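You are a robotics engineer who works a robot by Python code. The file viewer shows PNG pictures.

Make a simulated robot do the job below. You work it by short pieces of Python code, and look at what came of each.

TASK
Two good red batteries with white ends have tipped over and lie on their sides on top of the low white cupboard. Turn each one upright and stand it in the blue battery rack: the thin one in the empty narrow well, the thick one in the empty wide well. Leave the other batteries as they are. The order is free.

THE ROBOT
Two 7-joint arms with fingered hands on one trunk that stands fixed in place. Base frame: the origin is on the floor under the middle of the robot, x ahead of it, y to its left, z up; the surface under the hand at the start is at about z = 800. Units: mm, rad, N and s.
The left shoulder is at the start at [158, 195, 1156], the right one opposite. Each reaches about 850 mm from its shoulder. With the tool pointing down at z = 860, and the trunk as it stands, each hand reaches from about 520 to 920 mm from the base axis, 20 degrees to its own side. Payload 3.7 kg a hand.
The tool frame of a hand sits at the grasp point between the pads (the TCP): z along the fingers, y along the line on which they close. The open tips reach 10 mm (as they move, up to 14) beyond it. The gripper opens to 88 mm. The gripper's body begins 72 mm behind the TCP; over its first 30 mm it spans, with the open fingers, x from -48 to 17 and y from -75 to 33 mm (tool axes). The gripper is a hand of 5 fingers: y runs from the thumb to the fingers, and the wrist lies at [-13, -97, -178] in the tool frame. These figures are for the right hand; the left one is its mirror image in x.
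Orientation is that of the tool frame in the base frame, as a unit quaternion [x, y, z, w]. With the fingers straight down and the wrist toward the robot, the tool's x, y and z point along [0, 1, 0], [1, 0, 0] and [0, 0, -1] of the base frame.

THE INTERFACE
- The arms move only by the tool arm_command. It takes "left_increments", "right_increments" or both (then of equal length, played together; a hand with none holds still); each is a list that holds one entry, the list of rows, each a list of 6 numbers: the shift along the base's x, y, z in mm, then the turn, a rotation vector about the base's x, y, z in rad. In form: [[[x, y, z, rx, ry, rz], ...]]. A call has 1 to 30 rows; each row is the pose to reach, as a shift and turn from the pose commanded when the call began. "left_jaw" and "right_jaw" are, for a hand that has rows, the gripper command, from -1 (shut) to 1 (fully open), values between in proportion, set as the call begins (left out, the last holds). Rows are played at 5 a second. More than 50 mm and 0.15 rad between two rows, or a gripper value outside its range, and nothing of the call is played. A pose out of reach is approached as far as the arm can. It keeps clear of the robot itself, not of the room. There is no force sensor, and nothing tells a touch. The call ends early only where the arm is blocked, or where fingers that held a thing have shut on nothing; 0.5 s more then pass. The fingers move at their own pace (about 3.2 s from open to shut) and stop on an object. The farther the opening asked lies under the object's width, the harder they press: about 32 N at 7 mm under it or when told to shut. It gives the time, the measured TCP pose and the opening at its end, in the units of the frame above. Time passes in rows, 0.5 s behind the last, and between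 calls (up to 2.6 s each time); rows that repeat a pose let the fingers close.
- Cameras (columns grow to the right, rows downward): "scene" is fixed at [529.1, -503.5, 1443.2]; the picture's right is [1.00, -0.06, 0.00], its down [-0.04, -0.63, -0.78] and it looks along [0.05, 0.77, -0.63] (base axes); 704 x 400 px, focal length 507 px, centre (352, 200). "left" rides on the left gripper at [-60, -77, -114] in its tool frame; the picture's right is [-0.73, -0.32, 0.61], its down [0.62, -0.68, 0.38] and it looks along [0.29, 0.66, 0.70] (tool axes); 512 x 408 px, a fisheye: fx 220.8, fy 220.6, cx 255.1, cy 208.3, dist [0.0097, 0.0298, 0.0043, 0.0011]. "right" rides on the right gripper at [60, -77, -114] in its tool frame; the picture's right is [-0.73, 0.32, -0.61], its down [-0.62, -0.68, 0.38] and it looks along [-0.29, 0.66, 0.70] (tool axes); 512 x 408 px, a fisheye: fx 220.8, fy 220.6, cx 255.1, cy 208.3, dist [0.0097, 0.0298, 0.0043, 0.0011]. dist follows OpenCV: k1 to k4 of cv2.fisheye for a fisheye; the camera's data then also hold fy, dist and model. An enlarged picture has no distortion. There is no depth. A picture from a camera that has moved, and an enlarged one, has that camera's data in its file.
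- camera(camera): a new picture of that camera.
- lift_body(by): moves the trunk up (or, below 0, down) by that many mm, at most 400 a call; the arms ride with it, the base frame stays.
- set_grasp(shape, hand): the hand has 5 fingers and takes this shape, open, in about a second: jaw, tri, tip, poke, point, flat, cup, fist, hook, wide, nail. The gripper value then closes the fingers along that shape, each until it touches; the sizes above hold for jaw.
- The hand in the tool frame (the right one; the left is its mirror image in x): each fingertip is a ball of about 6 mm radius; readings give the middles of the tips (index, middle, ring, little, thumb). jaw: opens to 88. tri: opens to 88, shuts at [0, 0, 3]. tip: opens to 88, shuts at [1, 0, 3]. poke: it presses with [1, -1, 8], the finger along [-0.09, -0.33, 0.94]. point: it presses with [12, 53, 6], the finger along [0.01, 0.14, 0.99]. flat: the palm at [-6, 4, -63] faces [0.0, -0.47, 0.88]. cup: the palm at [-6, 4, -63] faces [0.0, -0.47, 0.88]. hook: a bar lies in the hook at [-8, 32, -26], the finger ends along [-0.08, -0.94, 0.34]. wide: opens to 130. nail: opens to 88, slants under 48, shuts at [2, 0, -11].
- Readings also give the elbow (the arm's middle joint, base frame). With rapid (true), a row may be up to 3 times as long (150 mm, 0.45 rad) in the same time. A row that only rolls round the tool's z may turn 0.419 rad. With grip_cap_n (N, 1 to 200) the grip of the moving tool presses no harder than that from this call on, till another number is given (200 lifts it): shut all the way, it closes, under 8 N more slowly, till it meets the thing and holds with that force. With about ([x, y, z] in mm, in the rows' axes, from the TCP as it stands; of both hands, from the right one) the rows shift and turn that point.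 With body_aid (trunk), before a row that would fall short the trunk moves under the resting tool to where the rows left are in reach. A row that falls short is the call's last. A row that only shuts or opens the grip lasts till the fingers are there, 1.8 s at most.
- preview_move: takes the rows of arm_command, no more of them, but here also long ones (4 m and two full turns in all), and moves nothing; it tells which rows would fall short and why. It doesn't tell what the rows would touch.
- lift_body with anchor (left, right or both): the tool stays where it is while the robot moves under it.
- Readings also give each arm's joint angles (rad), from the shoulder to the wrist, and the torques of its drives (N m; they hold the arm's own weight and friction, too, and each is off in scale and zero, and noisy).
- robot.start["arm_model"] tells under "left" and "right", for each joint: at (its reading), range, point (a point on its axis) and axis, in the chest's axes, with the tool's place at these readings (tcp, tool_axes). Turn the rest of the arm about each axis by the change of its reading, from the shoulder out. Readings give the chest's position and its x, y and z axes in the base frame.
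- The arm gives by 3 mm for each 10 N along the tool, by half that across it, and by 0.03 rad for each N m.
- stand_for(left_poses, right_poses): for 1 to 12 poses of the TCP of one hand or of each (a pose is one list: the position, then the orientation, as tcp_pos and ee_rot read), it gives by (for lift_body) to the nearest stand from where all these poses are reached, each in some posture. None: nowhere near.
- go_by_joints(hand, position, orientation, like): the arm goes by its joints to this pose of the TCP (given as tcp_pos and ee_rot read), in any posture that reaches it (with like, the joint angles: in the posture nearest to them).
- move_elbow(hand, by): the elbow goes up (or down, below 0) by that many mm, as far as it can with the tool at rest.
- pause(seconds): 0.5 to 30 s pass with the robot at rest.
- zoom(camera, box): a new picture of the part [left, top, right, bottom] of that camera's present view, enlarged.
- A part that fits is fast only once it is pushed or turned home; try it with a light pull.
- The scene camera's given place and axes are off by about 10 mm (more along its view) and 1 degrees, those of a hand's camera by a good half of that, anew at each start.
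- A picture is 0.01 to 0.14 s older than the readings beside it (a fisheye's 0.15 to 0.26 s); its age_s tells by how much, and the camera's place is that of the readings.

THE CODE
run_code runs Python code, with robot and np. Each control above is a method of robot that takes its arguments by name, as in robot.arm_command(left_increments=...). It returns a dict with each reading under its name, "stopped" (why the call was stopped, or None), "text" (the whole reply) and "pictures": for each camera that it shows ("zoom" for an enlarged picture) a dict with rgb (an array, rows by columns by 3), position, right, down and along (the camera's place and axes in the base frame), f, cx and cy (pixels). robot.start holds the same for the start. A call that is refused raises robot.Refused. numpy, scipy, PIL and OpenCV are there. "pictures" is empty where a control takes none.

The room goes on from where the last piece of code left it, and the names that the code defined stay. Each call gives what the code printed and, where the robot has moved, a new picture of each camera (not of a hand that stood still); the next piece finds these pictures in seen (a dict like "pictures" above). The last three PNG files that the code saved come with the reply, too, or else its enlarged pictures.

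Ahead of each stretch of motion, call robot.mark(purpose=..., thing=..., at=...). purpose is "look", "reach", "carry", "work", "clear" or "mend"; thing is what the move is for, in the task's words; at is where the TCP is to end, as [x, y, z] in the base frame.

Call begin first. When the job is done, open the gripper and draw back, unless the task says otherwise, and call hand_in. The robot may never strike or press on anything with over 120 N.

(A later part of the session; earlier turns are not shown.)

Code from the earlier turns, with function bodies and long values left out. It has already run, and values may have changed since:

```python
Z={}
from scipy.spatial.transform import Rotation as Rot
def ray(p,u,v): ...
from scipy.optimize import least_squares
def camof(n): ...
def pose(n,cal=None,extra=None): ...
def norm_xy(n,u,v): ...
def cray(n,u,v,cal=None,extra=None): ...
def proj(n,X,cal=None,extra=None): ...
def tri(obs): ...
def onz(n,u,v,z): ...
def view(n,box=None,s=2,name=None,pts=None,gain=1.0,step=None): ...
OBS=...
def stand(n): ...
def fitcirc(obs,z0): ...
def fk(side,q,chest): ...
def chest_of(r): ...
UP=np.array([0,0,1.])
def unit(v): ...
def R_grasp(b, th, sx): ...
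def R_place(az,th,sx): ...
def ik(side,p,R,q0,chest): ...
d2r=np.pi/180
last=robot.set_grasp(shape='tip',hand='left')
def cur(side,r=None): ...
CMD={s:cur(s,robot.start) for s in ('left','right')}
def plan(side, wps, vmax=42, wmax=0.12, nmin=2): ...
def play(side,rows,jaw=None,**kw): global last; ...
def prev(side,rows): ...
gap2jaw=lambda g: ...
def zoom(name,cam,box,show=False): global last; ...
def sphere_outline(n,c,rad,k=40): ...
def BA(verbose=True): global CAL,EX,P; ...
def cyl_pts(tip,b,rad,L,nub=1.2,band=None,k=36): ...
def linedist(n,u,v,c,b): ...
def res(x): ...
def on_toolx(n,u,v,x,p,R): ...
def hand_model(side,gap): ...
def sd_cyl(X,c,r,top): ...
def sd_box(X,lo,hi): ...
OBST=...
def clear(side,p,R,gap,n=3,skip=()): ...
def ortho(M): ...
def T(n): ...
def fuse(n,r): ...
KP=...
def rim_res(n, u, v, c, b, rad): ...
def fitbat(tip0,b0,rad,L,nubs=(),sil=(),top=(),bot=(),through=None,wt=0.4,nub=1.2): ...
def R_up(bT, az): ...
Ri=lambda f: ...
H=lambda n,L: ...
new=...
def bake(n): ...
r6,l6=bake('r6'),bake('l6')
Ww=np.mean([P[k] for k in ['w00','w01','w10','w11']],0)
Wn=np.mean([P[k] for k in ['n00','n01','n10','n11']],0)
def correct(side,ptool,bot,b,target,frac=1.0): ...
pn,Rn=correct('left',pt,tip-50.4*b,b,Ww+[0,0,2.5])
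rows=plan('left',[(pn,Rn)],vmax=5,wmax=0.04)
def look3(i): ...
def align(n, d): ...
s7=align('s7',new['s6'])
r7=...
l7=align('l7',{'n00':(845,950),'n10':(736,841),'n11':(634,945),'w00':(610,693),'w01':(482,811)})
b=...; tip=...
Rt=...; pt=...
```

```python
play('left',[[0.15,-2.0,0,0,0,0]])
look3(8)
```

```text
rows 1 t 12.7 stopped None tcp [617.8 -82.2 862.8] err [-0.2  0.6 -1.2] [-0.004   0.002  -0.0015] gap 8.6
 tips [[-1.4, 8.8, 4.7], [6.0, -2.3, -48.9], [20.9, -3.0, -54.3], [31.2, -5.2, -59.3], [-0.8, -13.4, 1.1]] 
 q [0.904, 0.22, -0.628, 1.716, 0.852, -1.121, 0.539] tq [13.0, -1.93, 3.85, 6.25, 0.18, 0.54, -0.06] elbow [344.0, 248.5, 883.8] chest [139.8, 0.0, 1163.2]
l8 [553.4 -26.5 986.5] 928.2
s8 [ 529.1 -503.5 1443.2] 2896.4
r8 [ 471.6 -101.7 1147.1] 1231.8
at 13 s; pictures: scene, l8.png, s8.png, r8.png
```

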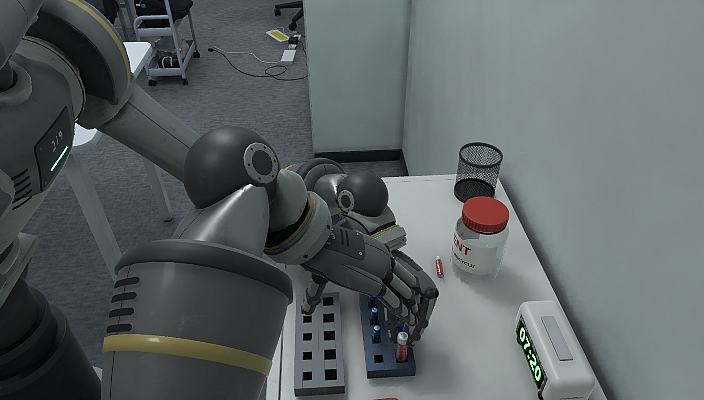

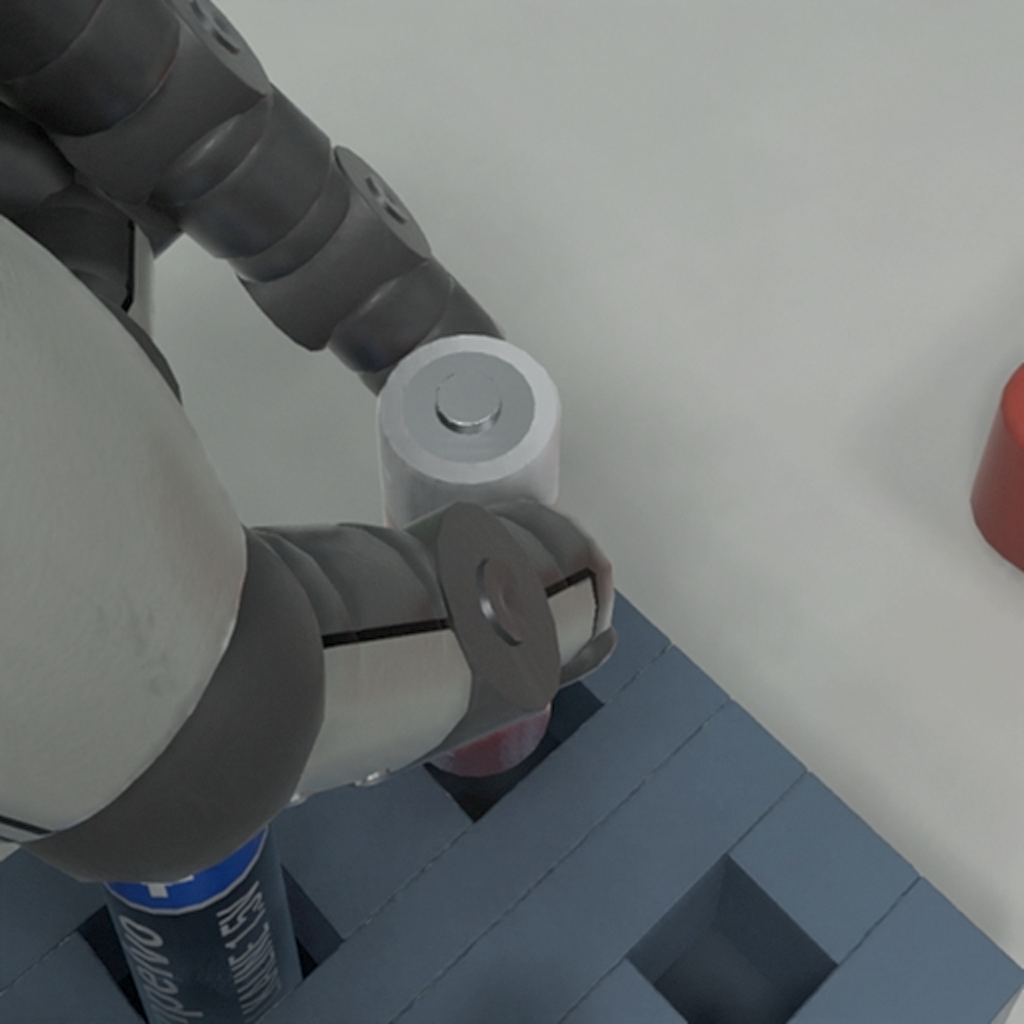

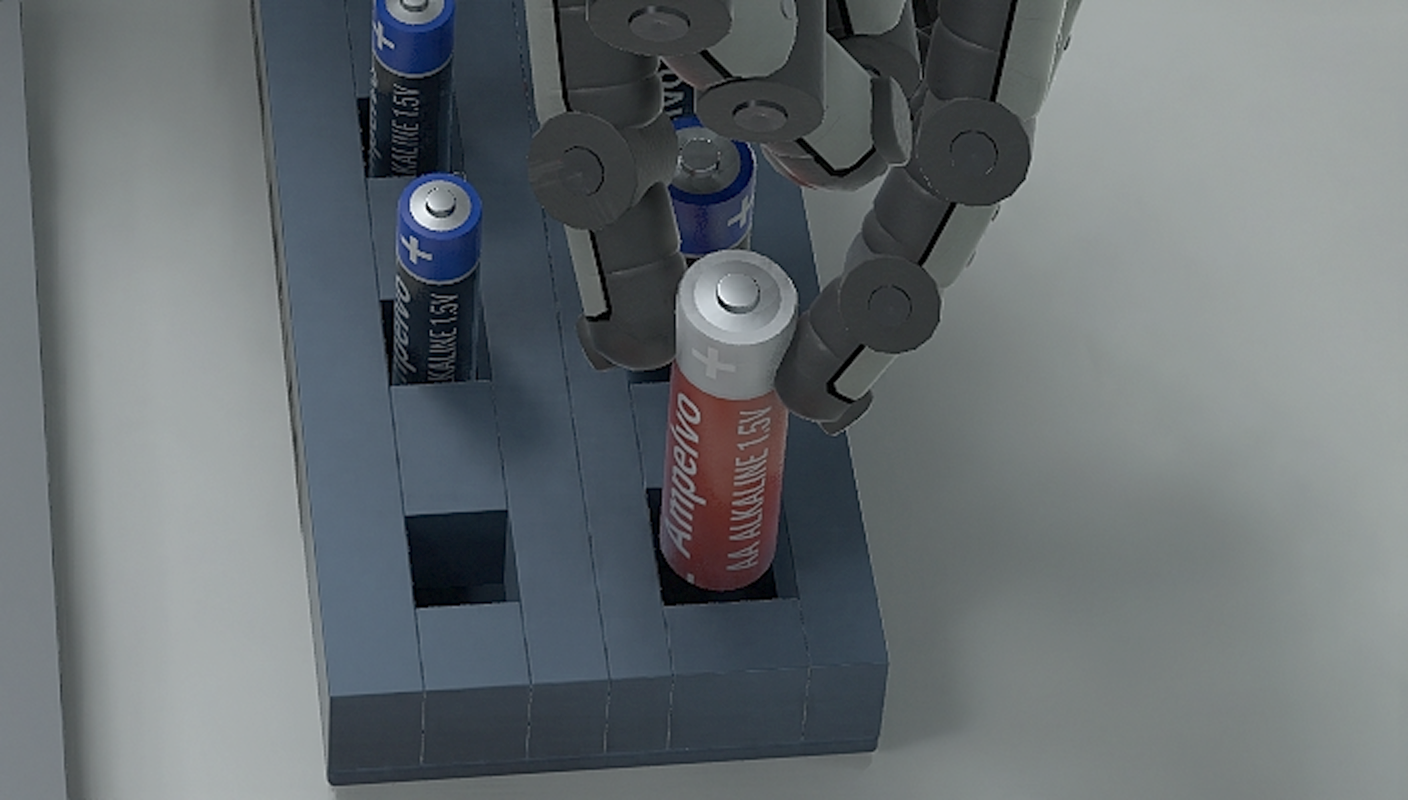

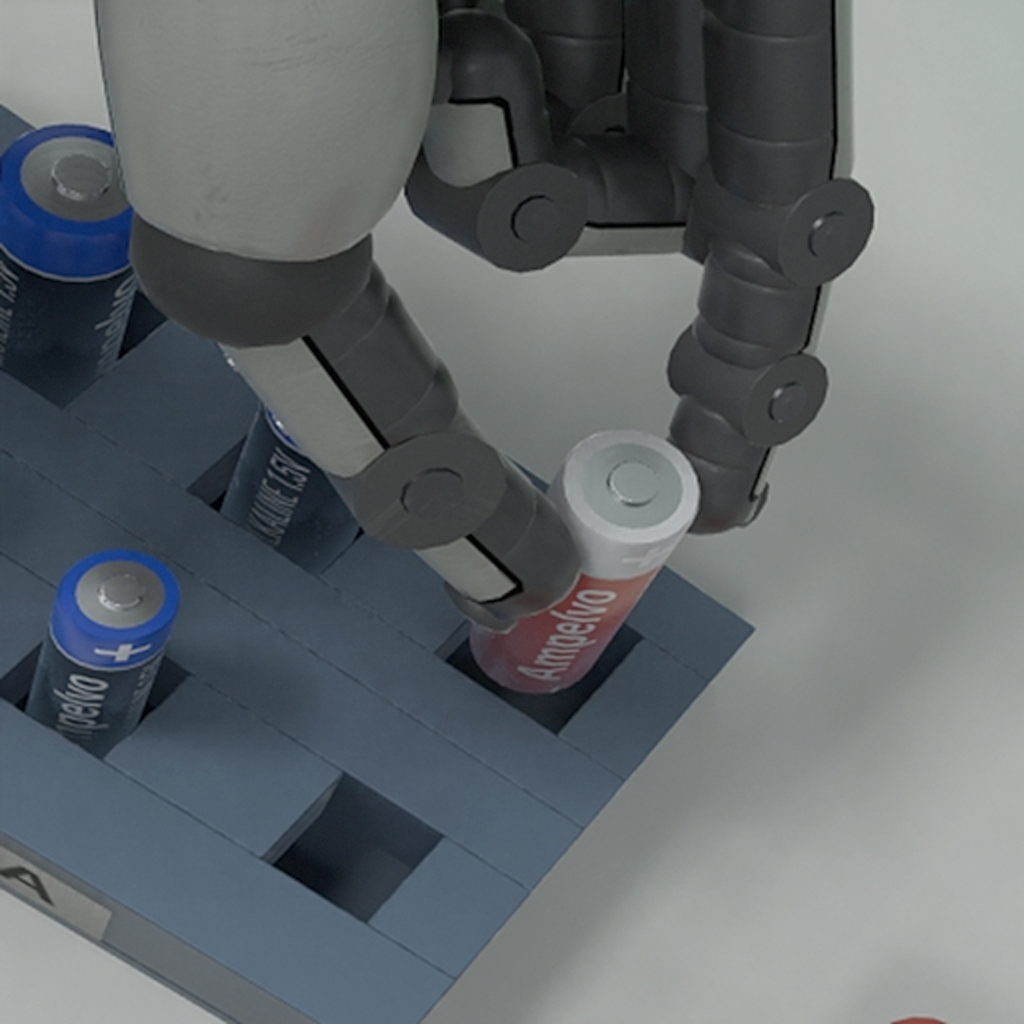

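```python
s8=align('s8',new['s6']);r8=align('r8',{k:(u-.5,v) for k,(u,v) in new['r6'].items()})
l8=align('l8',{'n00':(838,964),'n10':(729,854),'n11':(626,957),'w00':(604,705),'w01':(475,823)})
t8,e=tri(H(s8,[(739,290)])+H(r8,[(633,483)])+H(l8,[(469,399)]));print(t8,e,t8-Ww,P['b4'])
dy=float(np.clip(Ww[1]-t8[1],-.6,.6));dz=float(t8[2]-P['b4'][2]-1.0);print(dy,dz)
assert 10<dz<16
play('left',[[0.1,dy,-dz*f,0,0,0] for f in (.12,.34,.6,.84,1)])
look3(9)
```

```text
s8 nudge [ 0.039  0.072  0.406 -0.     0.     0.001] rms 0.73
r8 nudge [ 0.267 -0.273 -0.056 -0.     0.     0.   ] rms 0.62
l8 nudge [-0.785  0.698  0.636 -0.    -0.001  0.001] rms 0.73
[616.2 -82.6 868.2] [0.3, 0.4, 0.2] [-0.19050004  1.0455706  50.03266684] [616.14699763 -51.51794707 853.40627085]
-0.6 13.793729146665555
rows 5 t 14.1 stopped None tcp [617.9 -84.2 849.5] err [-0.2 -0.8 -0.7] [-0.0031 -0.0005 -0.0037] gap 8.6
 tips [[-1.4, 8.8, 4.7], [6.0, -2.3, -48.9], [20.9, -3.0, -54.3], [31.2, -5.2, -59.3], [-0.2, -13.4, 1.8]] 
 q [0.888, 0.218, -0.635, 1.691, 0.85, -1.091, 0.515] tq [12.35, -2.33, 3.95, 6.86, 0.21, 0.47, -0.1] elbow [339.0, 253.6, 882.5] chest [139.8, 0.1, 1163.2]
l9 [552.6 -27.5 972.6] 928.2
s9 [ 529.1 -503.5 1443.2] 2896.4
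r9 [ 471.5 -101.6 1147.1] 1231.8
at 14 s; pictures: scene, left, l9.png, s9.png, r9.png
```

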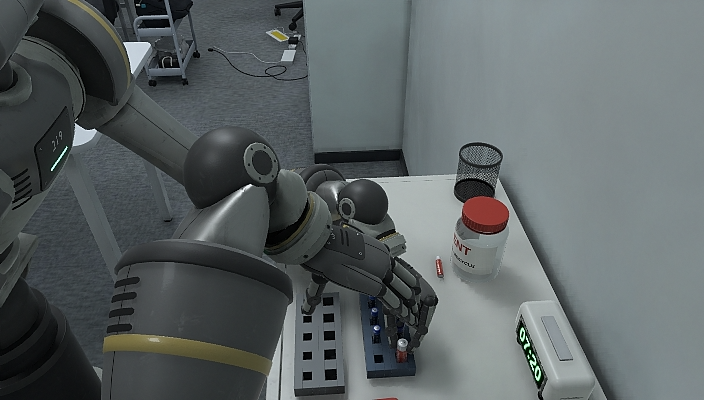

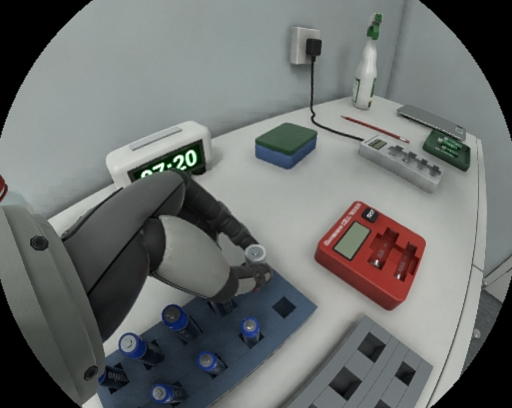

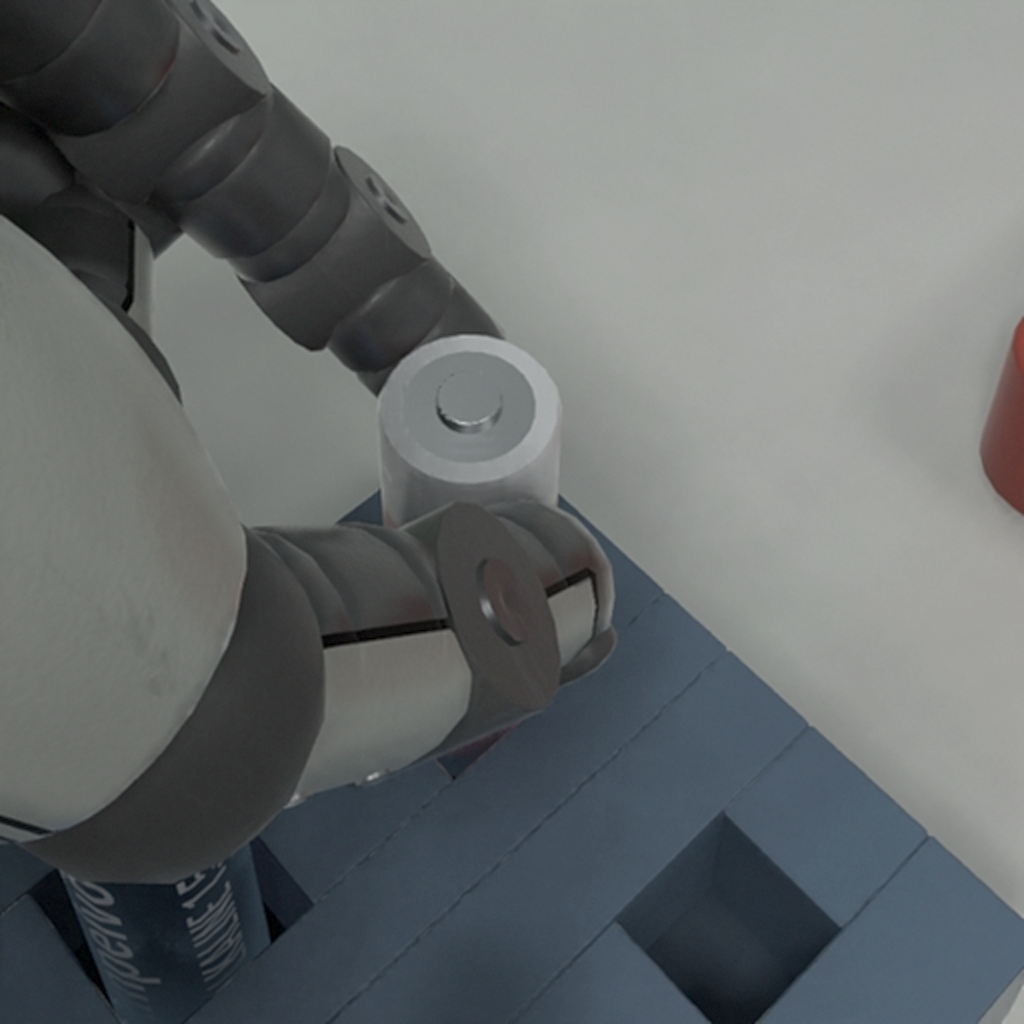

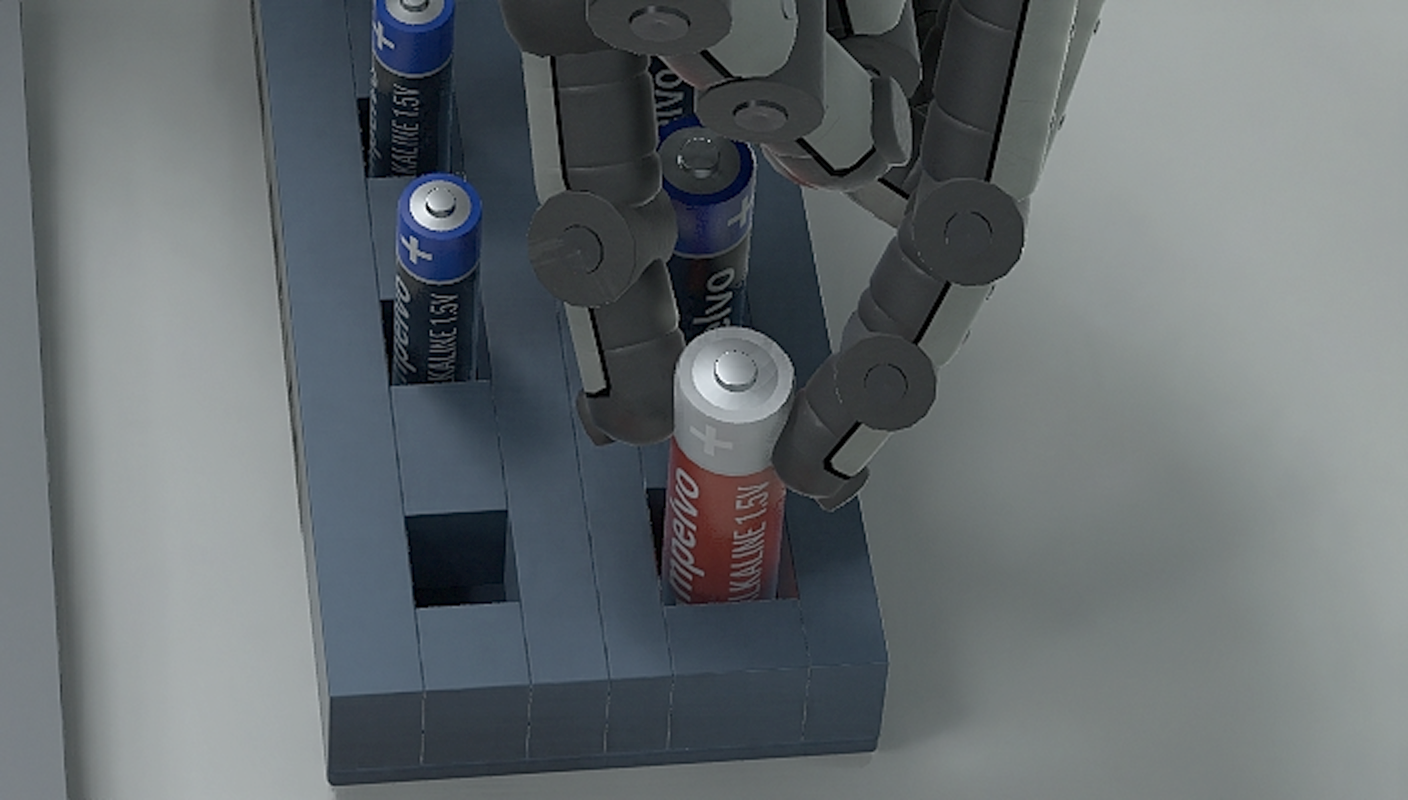

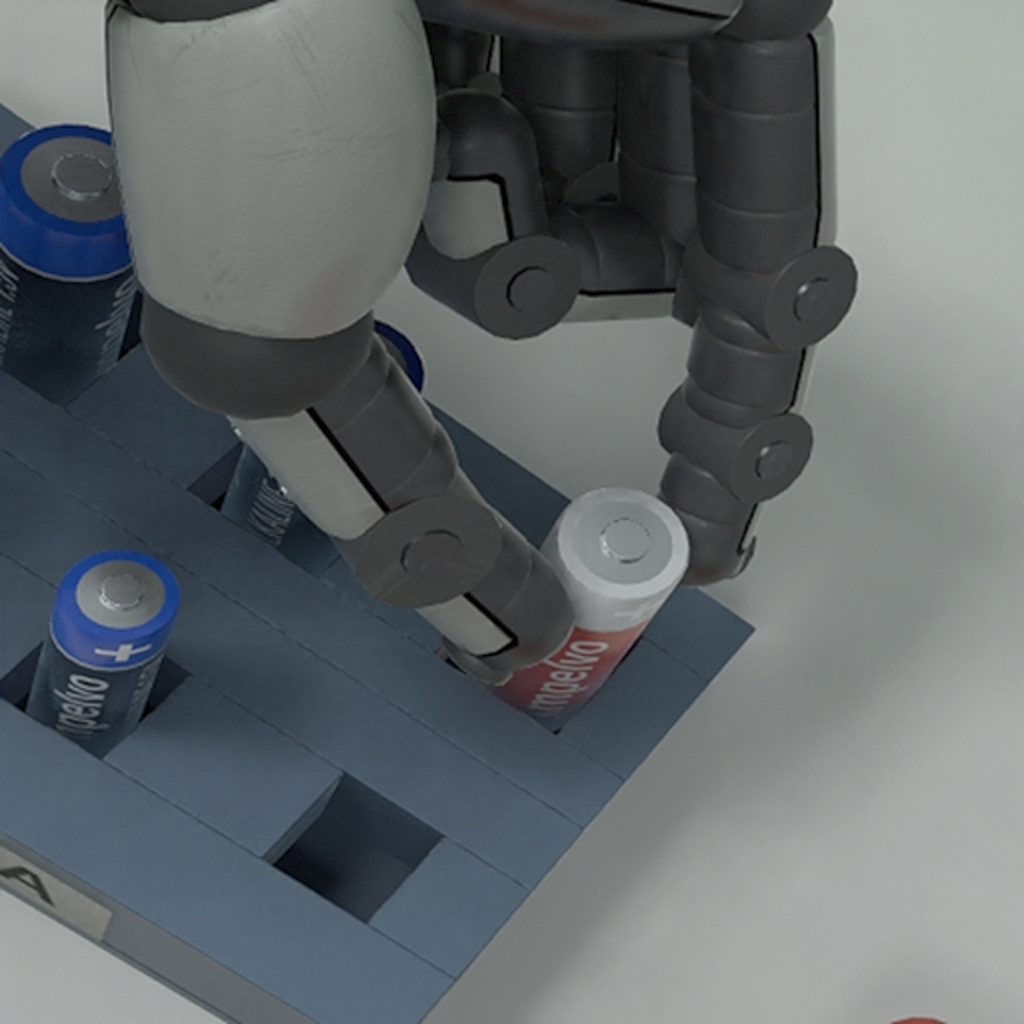

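```python
s9=align('s9',new['s6']);r9=align('r9',{k:(u-.5,v) for k,(u,v) in new['r6'].items()})
print(tri(H(s9,[(736,368)])+H(r9,[(625,540)])),Ww,P['b4'])
def hand_model(side,gap):
    h=gap/2+6;I=lambda a,b,c:float(np.interp(h,[10,21,49.5],[a,b,c]))
    ch=[([[-7,24.5,-66],[-2.5,I(23.8,29.5,37.8),-28],[-.5,I(17.5,27.5,45),-8.5],[0,h,3.8]],[7.5,7.3,7,6.8]),
        ([[7,27.5,-67],[7.5,27.5,-26],[8,2.6,-26.7],[8,-3,-39]],[7.3,7.3,7,6]),
        ([[22,24,-64],[21.5,22.5,-27],[21,0,-32],[21,-6,-46]],[7,7.3,7,6]),
        ([[36,17,-63],[33,17,-33],[31.5,-1,-39],[31,-7,-52]],[6.5,7,6.5,6]),
        ([[-1,-35,-75],[-1,I(-27,-31,-35),-42],[0,I(-20,-30,-45.5),-14.5],[0,-h-1,2.3]],[15,10,7.5,6.8]),
        ([[37,8,-68],[35,-35,-90]],[11,12]),
        ([[-60,-77,-114],[-64,-87,-125]],[13,14]),
        ([[13,-60,-128],[13,-97,-178]],[42,48])]
    pts=[];rs=[];ids=[]
    for j,(c,r) in enumerate(ch):
        c=np.array(c,float)
        for i in range(len(c)-1):
            for t in np.linspace(0,1,8):pts.append(c[i]*(1-t)+c[i+1]*t);rs.append(r[i]*(1-t)+r[i+1]*t);ids.append(j)
    pts=np.array(pts)
    if side=='right':pts[:,0]*=-1
    return pts,np.array(rs),np.array(ids)
lid=fitcirc([('s_jar',304,72),('s_jar',385,26),('s_jar',489,94),('s_jar',405,143),('r_jar',232,130),('r_jar',262,108),('r_jar',423,226),('r_jar',392,247),('l_jar',76,222),('l_jar',220,111),('l_jar',262,143),('l_jar',120,256)],900);print(lid)
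js=[('s_jar',256,275),('s_jar',272,165),('s_jar',484,185),('s_jar',452,312),('r_jar',211,230),('r_jar',211,340),('r_jar',415,315),('r_jar',390,400),('l_jar',99,318),('l_jar',140,400),('l_jar',305,225),('l_jar',327,330),('s_thin',438,150),('s_thin',450,40),('r_thin',275,20),('r_thin',276,150),('l_thin',214,55),('l_thin',228,125)]
s=least_squares(lambda x:[linedist(n,u,v,np.r_[x[:2],0],UP)-x[2] for n,u,v in js],[770,100,40]);print('jar',s.x,s.fun.round(1));JAR=s.x
OBST['jar']=lambda X:np.minimum(sd_cyl(X,JAR,JAR[2],900),sd_cyl(X,JAR,36.5,926))
OBST['red']=lambda X:sd_cyl(X,Ww,7.2,853.5)
tipB,b_thin=fitbat(np.array([710,122,804.]),unit([.1,1,0]),5.15,44.3,nubs=[('l_thin',157,330)],sil=[('s_thin',317,152),('s_thin',331,268),('s_thin',362,145),('s_thin',381,265),('r_thin',249,232),('r_thin',364,327),('r_thin',222,253),('r_thin',336,351),('l_thin',179,294),('l_thin',292,217),('l_thin',199,321),('l_thin',315,245)],through=P['thinm'])
print(tipB,b_thin,P['thinm'],P['thinplus'],P['thickp'])
b_thin[2]=0;b_thin=unit(b_thin)
ch=chest_of(last)
for side,thd in (('left',38),('right',46)):
    q=np.array(last[side+'_joint angles'])
    Rg_=Rot.from_rotvec(-10*d2r*b_thin).as_matrix()@R_grasp(b_thin,thd*d2r,1);pp=tipB-8*b_thin+[-4,0,3]-3*Rg_[:,2]
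    q,e=ik(side,pp,Rg_,q,ch);print(side,'grasp',q.round(2),round(e,1),clear(side,pp,Rg_,22),fk(side,q,ch)[2][[3,5]].round().tolist())
    print(robot.stand_for(**{side+'_poses':[np.r_[pp,Rot.from_matrix(Rg_).as_quat()].tolist()]})['text'])
    for az in (-15,0,15,30,45,60,75,90):
        Rp=R_place(az*d2r,thd*d2r,1);pp=np.r_[Wn[:2],839]-3*Rp[:,2]
        q2,e=ik(side,pp,Rp,q,ch);print(az,q2.round(2),round(e,1),clear(side,pp,Rp,18,2),fk(side,q2,ch)[2][[3,5]].round().tolist())
```

```text
s9 nudge [ 0.039  0.072  0.406 -0.     0.     0.001] rms 0.73
r9 nudge [ 0.331 -0.279  0.014 -0.     0.     0.   ] rms 0.63
(array([616.2, -84.9, 855.7]), [0.1, 0.1]) [616.39050004 -83.6455706  818.16733316] [616.14699763 -51.51794707 853.40627085]
(array([770.7, 100.1, 925.3,  35.7]), array([-0.5,  0.5,  0.5,  0.1,  0.8, -0.1, -0.4,  0.3, -0.5, -0.4,  0.2, -0.5]))
jar [770.93219592 100.66985305  41.94104891] [-1.1 -0.4  0.1  0.2  0.8  0.8 -0.1 -0.9 -0.2 -0.2  1.2 -0.3 -1.3 -0.   0.5  0.3  0.7 -0.2]
fit res [ 0.01  0.06 -0.01 -0.23  0.09 -0.23  0.05 -0.78  0.23 -0.34 -0.3  -0.04 -0.29 -0.44  0.25  0.07 -0.01 -0.06]
[711.68457019 120.56481087 801.62747009] [ 0.10461719  0.99406171 -0.02994274] [707.39169728  78.24500926 803.07101637] [710.30481407 117.74261055 808.66092526] [652.16906335 294.62134665 804.93790296]
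left grasp [ 0.79  0.46 -0.39  1.53  1.02 -0.81  0.26] 0.0 [(-4.2, 'jar', 'index'), (48.3, 'tray', 'wrist'), (69.0, 'rack', 'thumb')] [[306.0, 331.0, 889.0], [601.0, 246.0, 920.0]]
by: 0.0
-15 [ 1.05  0.49 -1.17  1.97  0.54 -0.73 -0.81] 0.0 [(-3.8, 'a4', 'thumb'), (11.7, 'rack', 'index')] [[360.0, 327.0, 924.0], [479.0, 45.0, 960.0]]
0 [ 0.94  0.38 -1.12  2.01  0.16 -0.94 -0.52] 0.0 [(1.4, 'a4', 'thumb'), (11.7, 'rack', 'index')] [[341.0, 294.0, 894.0], [450.0, 13.0, 960.0]]
15 [ 0.91  0.27 -1.14  1.99 -0.12 -1.16 -0.29] 0.0 [(5.3, 'a4', 'thumb'), (11.7, 'rack', 'index')] [[335.0, 258.0, 879.0], [429.0, -25.0, 960.0]]
30 [ 0.94  0.16 -1.21  1.91 -0.31 -1.39 -0.08] 0.0 [(8.3, 'a4', 'thumb'), (11.7, 'rack', 'index')] [[346.0, 222.0, 880.0], [419.0, -67.0, 960.0]]
45 [ 1.03  0.06 -1.3   1.79 -0.38 -1.63  0.14] 0.0 [(9.3, 'red', 'index'), (11.7, 'rack', 'index')] [[367.0, 187.0, 895.0], [421.0, -110.0, 960.0]]
60 [ 1.13 -0.04 -1.37  1.63 -0.34 -1.85  0.36] 0.0 [(6.0, 'red', 'index'), (11.7, 'rack', 'index')] [[390.0, 151.0, 919.0], [433.0, -152.0, 960.0]]
75 [ 1.13 -0.17 -1.31  1.43 -0.4  -1.99  0.45] 0.0 [(3.4, 'red', 'index'), (11.7, 'rack', 'index')] [[384.0, 110.0, 925.0], [456.0, -189.0, 960.0]]
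90 [ 0.98 -0.37 -1.03  1.19 -0.75 -1.99  0.4 ] 0.0 [(-0.6, 'red', 'index'), (11.7, 'rack', 'index')] [[344.0, 52.0, 918.0], [487.0, -218.0, 960.0]]
right grasp [ 1.53 -0.38 -1.73  0.68 -2.84  1.64 -2.03] 32.2 [(-4.0, 'jar', 'index'), (31.4, 'tray', 'cam'), (69.1, 'rack', 'thumb')] [[429.0, -44.0, 1031.0], [579.0, 209.0, 935.0]]
by: None
-15 [ 1.86  0.16 -2.09  1.8  -2.1   1.99  0.69] 0.0 [(-3.4, 'a4', 'thumb'), (11.6, 'rack', 'index')] [[489.0, -223.0, 1113.0], [479.0, 45.0, 960.0]]
0 [ 1.81  0.28 -2.06  1.96 -2.39  1.99  0.48] 0.0 [(0.9, 'a4', 'thumb'), (11.6, 'rack', 'index')] [[480.0, -262.0, 1097.0], [450.0, 13.0, 960.0]]
15 [ 1.57  0.48 -1.84  2.09 -2.84  1.98  0.05] 0.0 [(5.2, 'a4', 'thumb'), (11.6, 'rack', 'index')] [[442.0, -324.0, 1036.0], [429.0, -25.0, 960.0]]
30 [ 1.83  0.51 -2.16  2.18 -2.84  1.7   0.12] 0.0 [(8.3, 'a4', 'thumb'), (10.6, 'tester', 'little')] [[457.0, -337.0, 1106.0], [419.0, -67.0, 960.0]]
45 [ 2.17  0.36 -2.55  2.22 -2.84  1.38  0.32] 9.5 [(9.0, 'tester', 'little'), (9.4, 'red', 'index')] [[474.0, -295.0, 1201.0], [424.0, -100.0, 967.0]]
60 [ 0.32  0.16 -0.13  2.19 -2.84  1.14 -2.17] 26.4 [(6.0, 'red', 'index'), (9.0, 'tester', 'little')] [[170.0, -243.0, 825.0], [444.0, -184.0, 956.0]]
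75 [ 0.8   0.88 -0.89  2.16 -2.84  0.85 -1.41] 0.0 [(3.0, 'red', 'index'), (9.0, 'tester', 'little')] [[271.0, -435.0, 953.0], [456.0, -189.0, 960.0]]
90 [ 1.18  1.01 -1.29  2.05 -2.56  0.52 -1.55] 0.0 [(-1.6, 'red', 'index'), (9.0, 'tester', 'little')] [[309.0, -462.0, 1023.0], [488.0, -218.0, 960.0]]
at 14 s; pictures: scene
```

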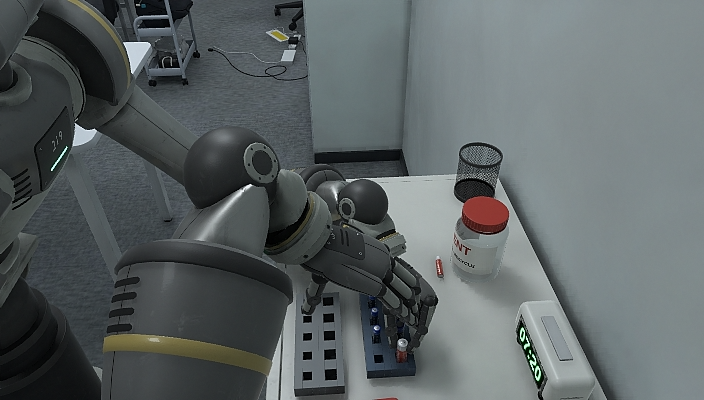

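```python
tipB=np.array([711.3,122.0,803.2]);b_thin=unit([0.1,1,0]);u_thin=np.cross(b_thin,UP)
yaw=lambda a:Rot.from_rotvec([0,0,a*d2r]).as_matrix()
Rg2=yaw(8)@R_grasp(b_thin,33*d2r,1)
iT=np.array([0,40.5,2.8])
I=tipB+12.5*u_thin-5*b_thin;I[2]=806.5
pI=I-Rg2@iT;phov=pI+18*b_thin+[0,0,20]
print(pI,clear('left',pI,Rg2,69),phov,clear('left',phov,Rg2,69))
pts,rs,ids=hand_model('left',69);X=pI+pts@Rg2.T;print([round(float((X[:,2]-rs-799)[ids==j].min())) for j in range(8)])
def leave_rows():
    pc,Rc=CMD['left'];rv=Rot.from_matrix(Rg2@Rc.T).as_rotvec();Ri=lambda f:Rot.from_rotvec(rv*f).as_matrix()@Rc
    return plan('left',[(pc+[0,0.5,26],Rc),(pc+[8,32,52],Ri(.15)),([phov[0]-14,88,882],Ri(.9)),(phov+[-5,-2,18],Rg2),(phov,Rg2)],vmax=30)
rows=leave_rows();pc,Rc=CMD['left']
for i,r in enumerate(rows):
    pp=pc+r[:3];RR=Rot.from_rotvec(r[3:]).as_matrix()@Rc;print(pp.round(),clear('left',pp,RR,min(69,24+5.5*(i+2)),2))
prev('left',rows)
```

```text
[682.71185464 115.68693386 808.84827759] [(1.1, 'jar', 'index'), (42.7, 'rack', 'thumb'), (48.4, 'tray', 'thumb')] [684.50292158 133.59760328 828.84827759] [(7.5, 'jar', 'index'), (51.3, 'tray', 'thumb'), (61.0, 'rack', 'thumb')]
[0, 20, 13, 13, 1, 36, 125, 68]
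[618. -83. 861.] [(9.8, 'red', 'thumb'), (14.1, 'b4', 'ring')]
[619. -81. 883.] [(26.0, 'red', 'thumb'), (28.7, 'b4', 'thumb')]
[624. -59. 900.] [(39.6, 'b4', 'thumb'), (44.5, 'a4', 'thumb')]
[632. -32. 902.] [(40.0, 'b3', 'thumb'), (45.2, 'b4', 'thumb')]
[641.  -5. 900.] [(37.8, 'b2', 'thumb'), (40.0, 'b3', 'thumb')]
[650.  22. 896.] [(34.3, 'b2', 'thumb'), (35.3, 'b1', 'thumb')]
[659.  49. 891.] [(29.2, 'b1', 'thumb'), (38.4, 'jar', 'index')]
[667.  76. 885.] [(18.6, 'jar', 'index'), (32.2, 'b1', 'thumb')]
[673. 102. 876.] [(8.5, 'jar', 'index'), (47.8, 'b1', 'thumb')]
[677. 125. 859.] [(9.8, 'jar', 'index'), (57.3, 'tray', 'thumb')]
[682. 133. 839.] [(9.5, 'jar', 'index'), (51.4, 'tray', 'thumb')]
[685. 134. 829.] [(7.5, 'jar', 'index'), (51.3, 'tray', 'thumb')]
every row is in reach
left fingertips at the last pose, as now bent (base frame): [[693.0, 131.0, 825.0], [681.0, 166.0, 865.0], [678.0, 180.0, 862.0], [677.0, 191.0, 861.0], [671.0, 132.0, 826.0]]
at 14 s; pictures: scene
```

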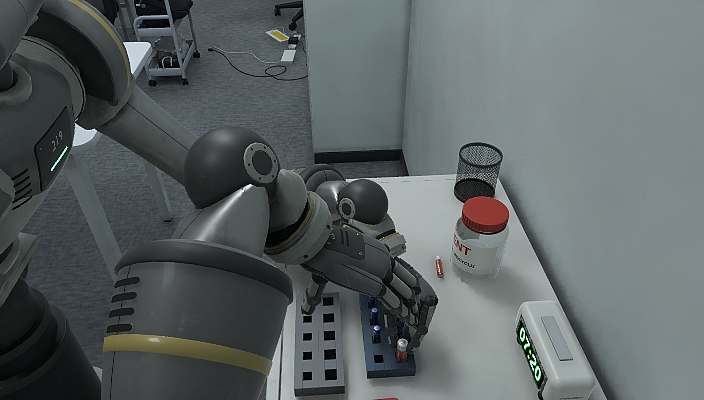

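```python
robot.mark(purpose='clear',thing='thick red battery',at=[619,-83,876])
play('left',[[0,0.3,-1.3,0,0,0]]*3,jaw=gap2jaw(26))
assert last['left_finger_gap']>18
pc,Rc=CMD['left'];rv=Rot.from_matrix(Rg2@Rc.T).as_rotvec();Ri=lambda f:Rot.from_rotvec(rv*f).as_matrix()@Rc
rows=plan('left',[(pc+[0,0.5,26],Rc),(pc+[8,32,52],Ri(.15)),([phov[0]-20,88,884],Ri(.9)),(phov+[-8,-2,18],Rg2),(phov,Rg2)],vmax=28)
robot.mark(purpose='reach',thing='thin red battery',at=pI.round(1).tolist())
play('left',rows,jaw=gap2jaw(70))
zoom('l10','left',[215,185,355,345]);fuse('l10',last);view('l10',gain=1.3)
zoom('s10','scene',[405,232,475,285]);view('s10',gain=1.3)
zoom('r10','right',[66,85,126,150]);fuse('r10',last);view('r10',gain=1.3)
```

```text
rows 3 t 15.2 stopped None tcp [617.8 -82.4 847.6] err [-0.3  0.7 -1.3] [-0.0031 -0.0005 -0.0037] gap 21.9
 tips [[0.4, 17.2, 2.9], [7.4, -1.6, -48.4], [20.3, -4.5, -52.8], [31.1, -5.6, -57.3], [0.5, -20.2, 2.3]] 
 q [0.887, 0.22, -0.634, 1.689, 0.852, -1.087, 0.511] tq [12.42, -1.33, 3.93, 6.3, 0.23, 0.46, -0.06] elbow [340.8, 250.1, 880.9] chest [139.8, 0.1, 1163.2]
rows 13 t 18.2 stopped None tcp [683.4 134.8 826.9] err [-1.1  1.2 -1.9] [ 0.0008  0.0037 -0.0027] gap 71.6
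 tips [[-0.4, 40.3, 4.9], [7.9, -3.4, -40.3], [21.7, -6.7, -46.5], [30.4, -6.8, -51.6], [-0.1, -41.6, 3.5]] 
 q [0.789, 0.496, -0.375, 1.707, 0.768, -1.077, 0.641] tq [12.13, 3.57, 4.37, 6.32, 0.06, 0.47, -0.08] elbow [303.0, 346.4, 895.0] chest [139.9, 0.1, 1163.2]
l10 [606.8 142.5 956.4] 586.3
s10 [ 529.1 -503.5 1443.2] 3825.5
r10 [ 471.6 -101.6 1147.2] 882.2
at 18 s; pictures: scene, left, l10.png, s10.png, r10.png
```

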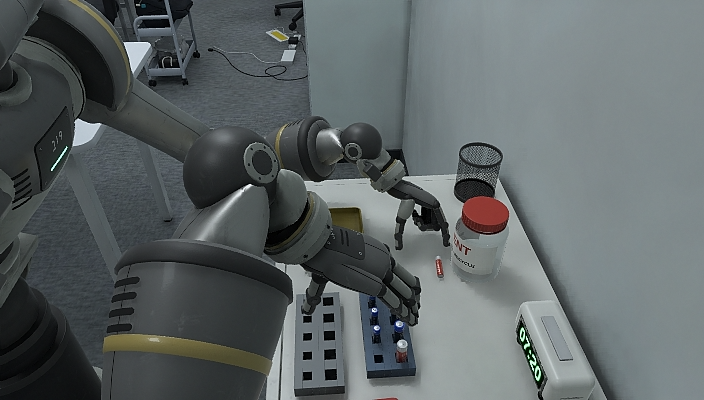

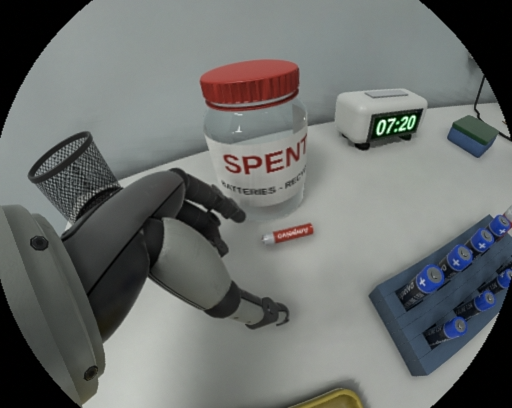

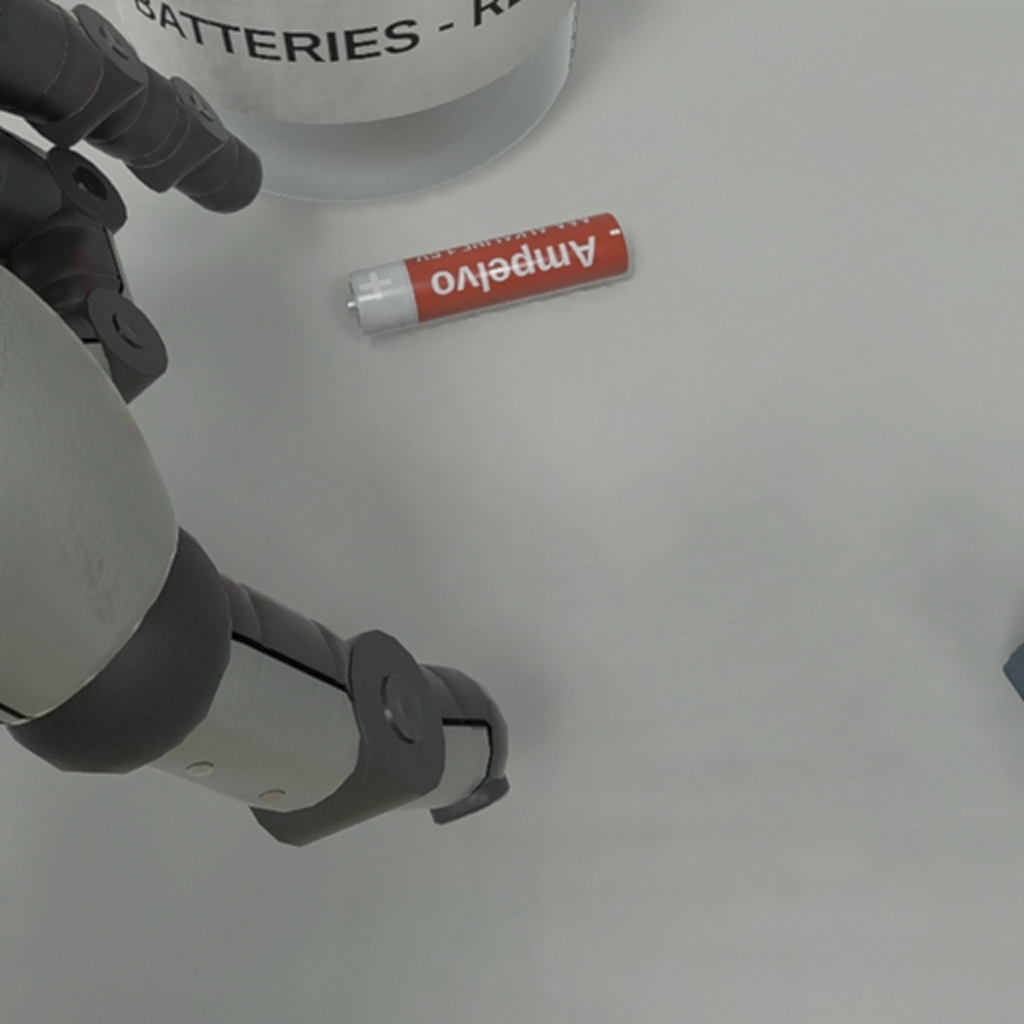

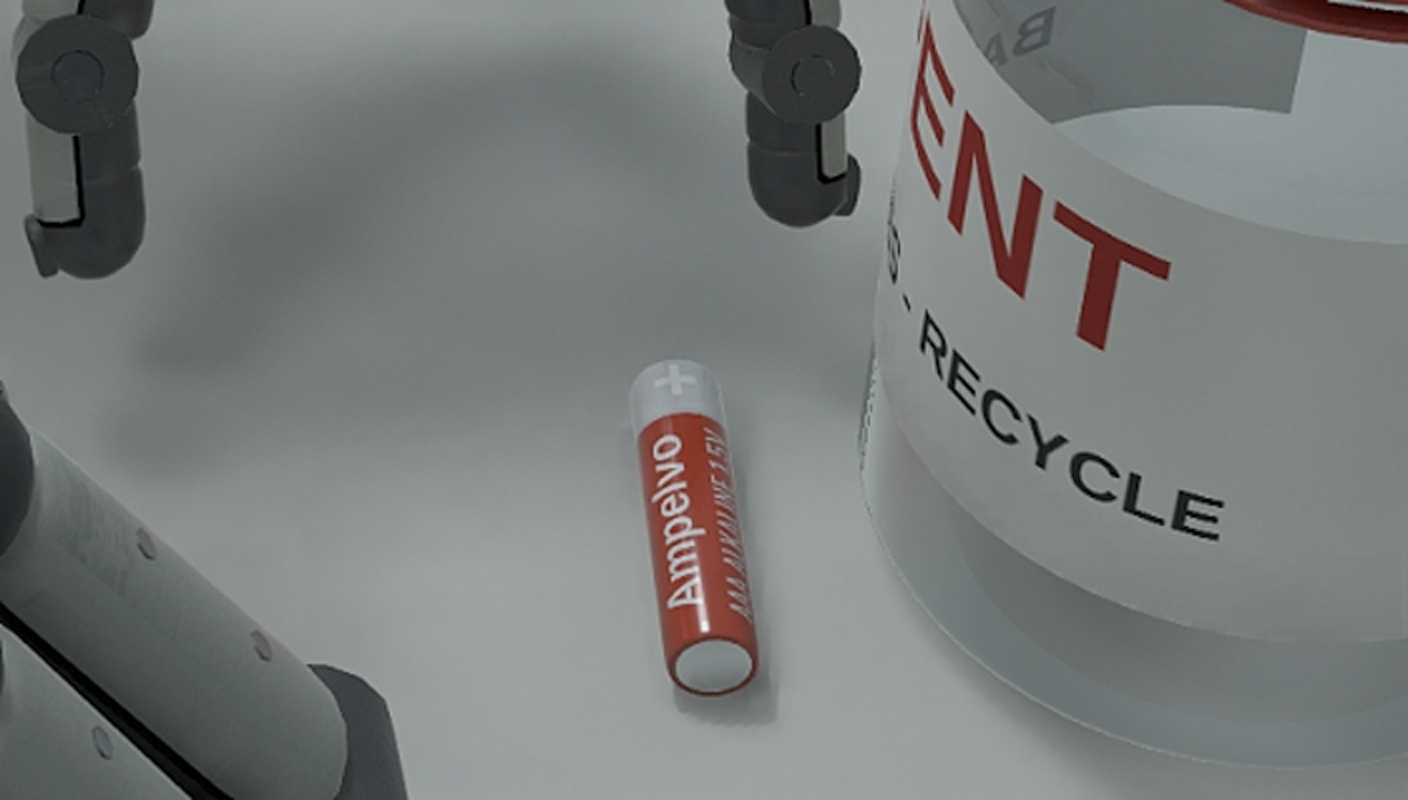

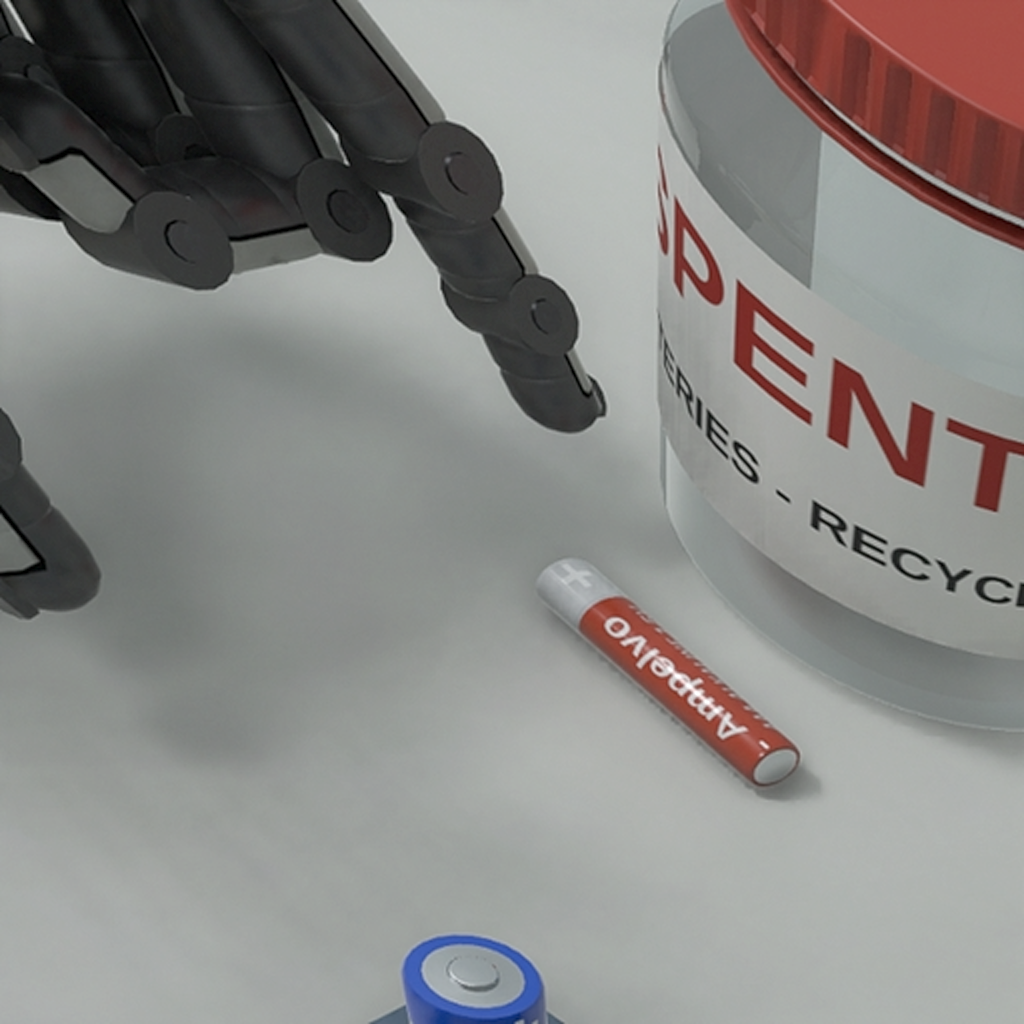

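```python
OBS['thinplus']+=H('l10',[(376,286)])+H('r10',[(575,577)])+H('s10',[(675,380)])
OBS['thinmark']=H('l10',[(615,233)])+H('r10',[(763,744)])
OBS['thinm']+=H('r10',[(775,766)])+H('s10',[(714,666)])
OBS['thino']=H('l10',[(442,283)])+H('r10',[(617,627)])+H('s10',[(668,448)])
OBS['dip10']=H('l10',[(201,107)])+H('r10',[(547,316)])+H('s10',[(812,76)])
OBS['pip10']=H('l10',[(113,40)])+H('r10',[(464,173)])
OBS['tip10']=H('l10',[(403,709)])+H('s10',[(77,75)])
OBS['b1']+=H('r10',[(474,971)])
OBS['iball']=H('l10',[(225,176)])+H('r10',[(556,392)])+H('s10',[(800,175)])
tips=np.array(last['left_fingertips']);pt,Rt=Z['l10']['tool']
KP+=[('s10',400,87.5,pt+Rt@tips[0],1),('s10',45,111.5,pt+Rt@tips[4],1),('r10',278,196,pt+Rt@tips[0],1),(T('l10'),112.5,88,tips[0],.7)]
BA(['thinplus','thinmark','thinm','thino','dip10','pip10','tip10','iball','A','thickp'])
print(pt,pt+tips[[0,4]]@Rt.T)
for k in ['iball','dip10','pip10','tip10']:print(k,(Rt.T@(P[k]-pt)).round(1))
l10,r10=bake('l10'),bake('r10')
tB,bB=fitbat(tipB,b_thin,5.15,44.3,nubs=H(l10,[(349,303)]),sil=H('s10',[(637,440),(665,655),(723,425),(757,648)])+H(r10,[(622,596),(795,746),(580,630),(755,783)])+H(l10,[(403,260),(606,213),(420,321),(626,273)]),bot=H('s10',[(714,697),(712,636)])+H(r10,[(790,777)])+H(l10,[(627,245)]),through=P['thinm'])
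print(tB,bB)
s=least_squares(lambda x:[linedist(n,u,v,np.r_[x[:2],0],UP)-x[2] for n,u,v in js+H('s10',[(875,320),(892,190),(915,60),(860,450)])+H(r10,[(657,150),(657,300),(658,400),(661,490)])],[770,100,40]);print('jar',s.x,s.fun.round(1));JAR=s.x
print('gap tip-jar',np.hypot(*(P['iball'][:2]-JAR[:2]))-JAR[2])
```

```text
rms 0.5489303409882214 kp [-0.7  0.3  1.   0.4  1.5 -0.7  1.2  1.  -0.2  1.1 -0.2  0.9  0.2  0.   0.1  0.9 -0.2 -0.1 -0.  -0.3  0.6  1.   0.8  0.8  1.2 -0.8 -0.  -0.2 -0.3 -1.8 -1.5
 -0.6]
scene [-4.8801 -2.638   6.6819  0.0044 -0.0029  0.0123] [1.4281 1.5488 1.3565 0.0018 0.0017 0.0016]
right [ 0.0974 -2.8435 10.9491 -0.0074  0.0078  0.0058] [0.5691 0.6178 0.8047 0.0027 0.0025 0.0019]
left [ 2.1979 -2.0411 -0.5577  0.0112  0.0027  0.002 ] [0.5195 0.5212 0.7154 0.0026 0.0028 0.0022]
left [ 432.  255. 1223.] [ 0.0054  0.0231  0.4566  0.0008 -0.0011  0.0007]
left [ 560.  -36. 1000.] [ 0.5446 -0.251  -1.3826 -0.0004  0.0022 -0.0008]
left [570. 203. 885.] [ 1.2451  0.2365 -0.1019 -0.0001  0.0015  0.    ]
left [572. 175. 836.] [-0.469   0.5227 -0.0803 -0.0008 -0.0007  0.0001]
left [607. 143. 956.] [-0.3005 -0.4273  0.2856  0.0009 -0.0006 -0.0002]
right [ 471. -101. 1147.] [ 0.1534  0.0725 -0.1909  0.0011  0.0001  0.001 ]
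right [ 472. -101. 1147.] [-0.0447 -0.2619  0.0561 -0.0001 -0.      0.0011]
A [ 565.2 -101.8  818.4] [0.5 0.5 0.7]
thickp [650.6 293.3 804.8] [0.7 0.9 0.7]
thinplus [708.7 116.6 808. ] [0.6 0.5 0.6]
thinm [705.6  77.  803. ] [0.6 0.6 0.7]
thinmark [704.7  78.6 807.5] [0.7 0.5 0.9]
thino [706.1 106.8 807.1] [0.6 0.6 0.8]
dip10 [725.2 134.7 839.4] [0.7 0.6 0.8]
pip10 [721.2 143.4 859.4] [0.8 0.6 0.8]
tip10 [640.1 135.3 844. ] [0.5 0.5 0.8]
iball [725.2 133.9 824.1] [0.7 0.6 0.8]
[683.51581271 134.30949914 827.34877228] [[723.88830287 132.80085916 823.34302098]
 [642.00957975 130.79547539 824.5731169 ]]
iball [ 0.1 41.6  3.6]
dip10 [-7.6 41.6 -9.6]
pip10 [-11.   37.9 -31.2]
tip10 [ -6.8 -43.4 -15.3]
fit res [ 0.17  0.34  0.07 -0.04  0.08 -0.31 -0.2  -0.55 -0.13 -0.36 -0.37 -0.18 -0.24 -0.27 -0.16 -0.14  0.16  0.51 -0.41 -0.05  0.    0.01]
[709.94922626 121.10120322 803.2542577 ] [0.09694546 0.99528617 0.00264934]
jar [769.78207523  99.81668376  41.9174903 ] [-0.8 -0.2  0.  -0.2  0.4  0.4  0.3 -0.4  0.1 -0.1  0.9 -0.4 -0.9  0.2  0.1 -0.1  0.4 -0.3  0.1  0.5  0.2 -0.5  0.1  0.2  0.1 -0.4]
gap tip-jar 14.236101501319624
at 18 s; pictures: none, as the robot has not moved
```

```python
tipB=tB;b_thin=unit([bB[0],bB[1],0]);u_thin=np.cross(b_thin,UP)
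I=tipB-6*b_thin+11.4*u_thin;I[2]=805.8
D=I-P['iball'];print(D)
pc,Rc=CMD['left']
rows=plan('left',[(pc+[D[0]*.75,D[1]*.42,D[2]*.88],Rc),(pc+D,Rc)],vmax=7)
print(rows.round(1))
robot.mark(purpose='reach',thing='thin red battery',at=(pc+D).round(1).tolist())
play('left',rows)
def lookB(i):
    zoom(f'l{i}','left',[215,185,355,345]);fuse(f'l{i}',last);view(f'l{i}',gain=1.3)
    zoom(f's{i}','scene',[400,237,470,290]);view(f's{i}',gain=1.3)
    zoom(f'r{i}','right',[66,90,126,155]);fuse(f'r{i}',last);view(f'r{i}',gain=1.3)
lookB(11)
```

```text
[ -4.47746864 -19.92289463 -18.33269545]
[[ -0.5  -0.4  -2.7   0.    0.    0. ]
 [ -1.5  -1.9  -7.9   0.    0.    0. ]
 [ -2.7  -5.5 -14.    0.    0.    0. ]
 [ -3.8 -11.7 -17.3   0.    0.    0. ]
 [ -4.3 -17.2 -18.2   0.    0.    0. ]
 [ -4.5 -19.9 -18.3   0.    0.    0. ]]
rows 6 t 19.7 stopped None tcp [679.9 112.8 809.7] err [-0.1 -0.9 -0.8] [-0.0005  0.0023 -0.0023] gap 71.6
 tips [[-0.4, 40.3, 4.9], [7.9, -3.4, -40.3], [21.7, -6.7, -46.5], [30.4, -6.8, -51.6], [-0.1, -41.6, 3.5]] 
 q [0.766, 0.456, -0.403, 1.702, 0.707, -1.049, 0.66] tq [11.78, 3.59, 4.4, 6.0, 0.01, 0.38, -0.08] elbow [303.4, 331.0, 885.4] chest [139.8, 0.0, 1163.2]
l11 [601.4 122.1 938.2] 586.3
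s11 [ 529.1 -503.5 1443.2] 3825.5
r11 [ 471.5 -101.7 1147.2] 897.6
at 20 s; pictures: scene, left, l11.png, s11.png, r11.png
```

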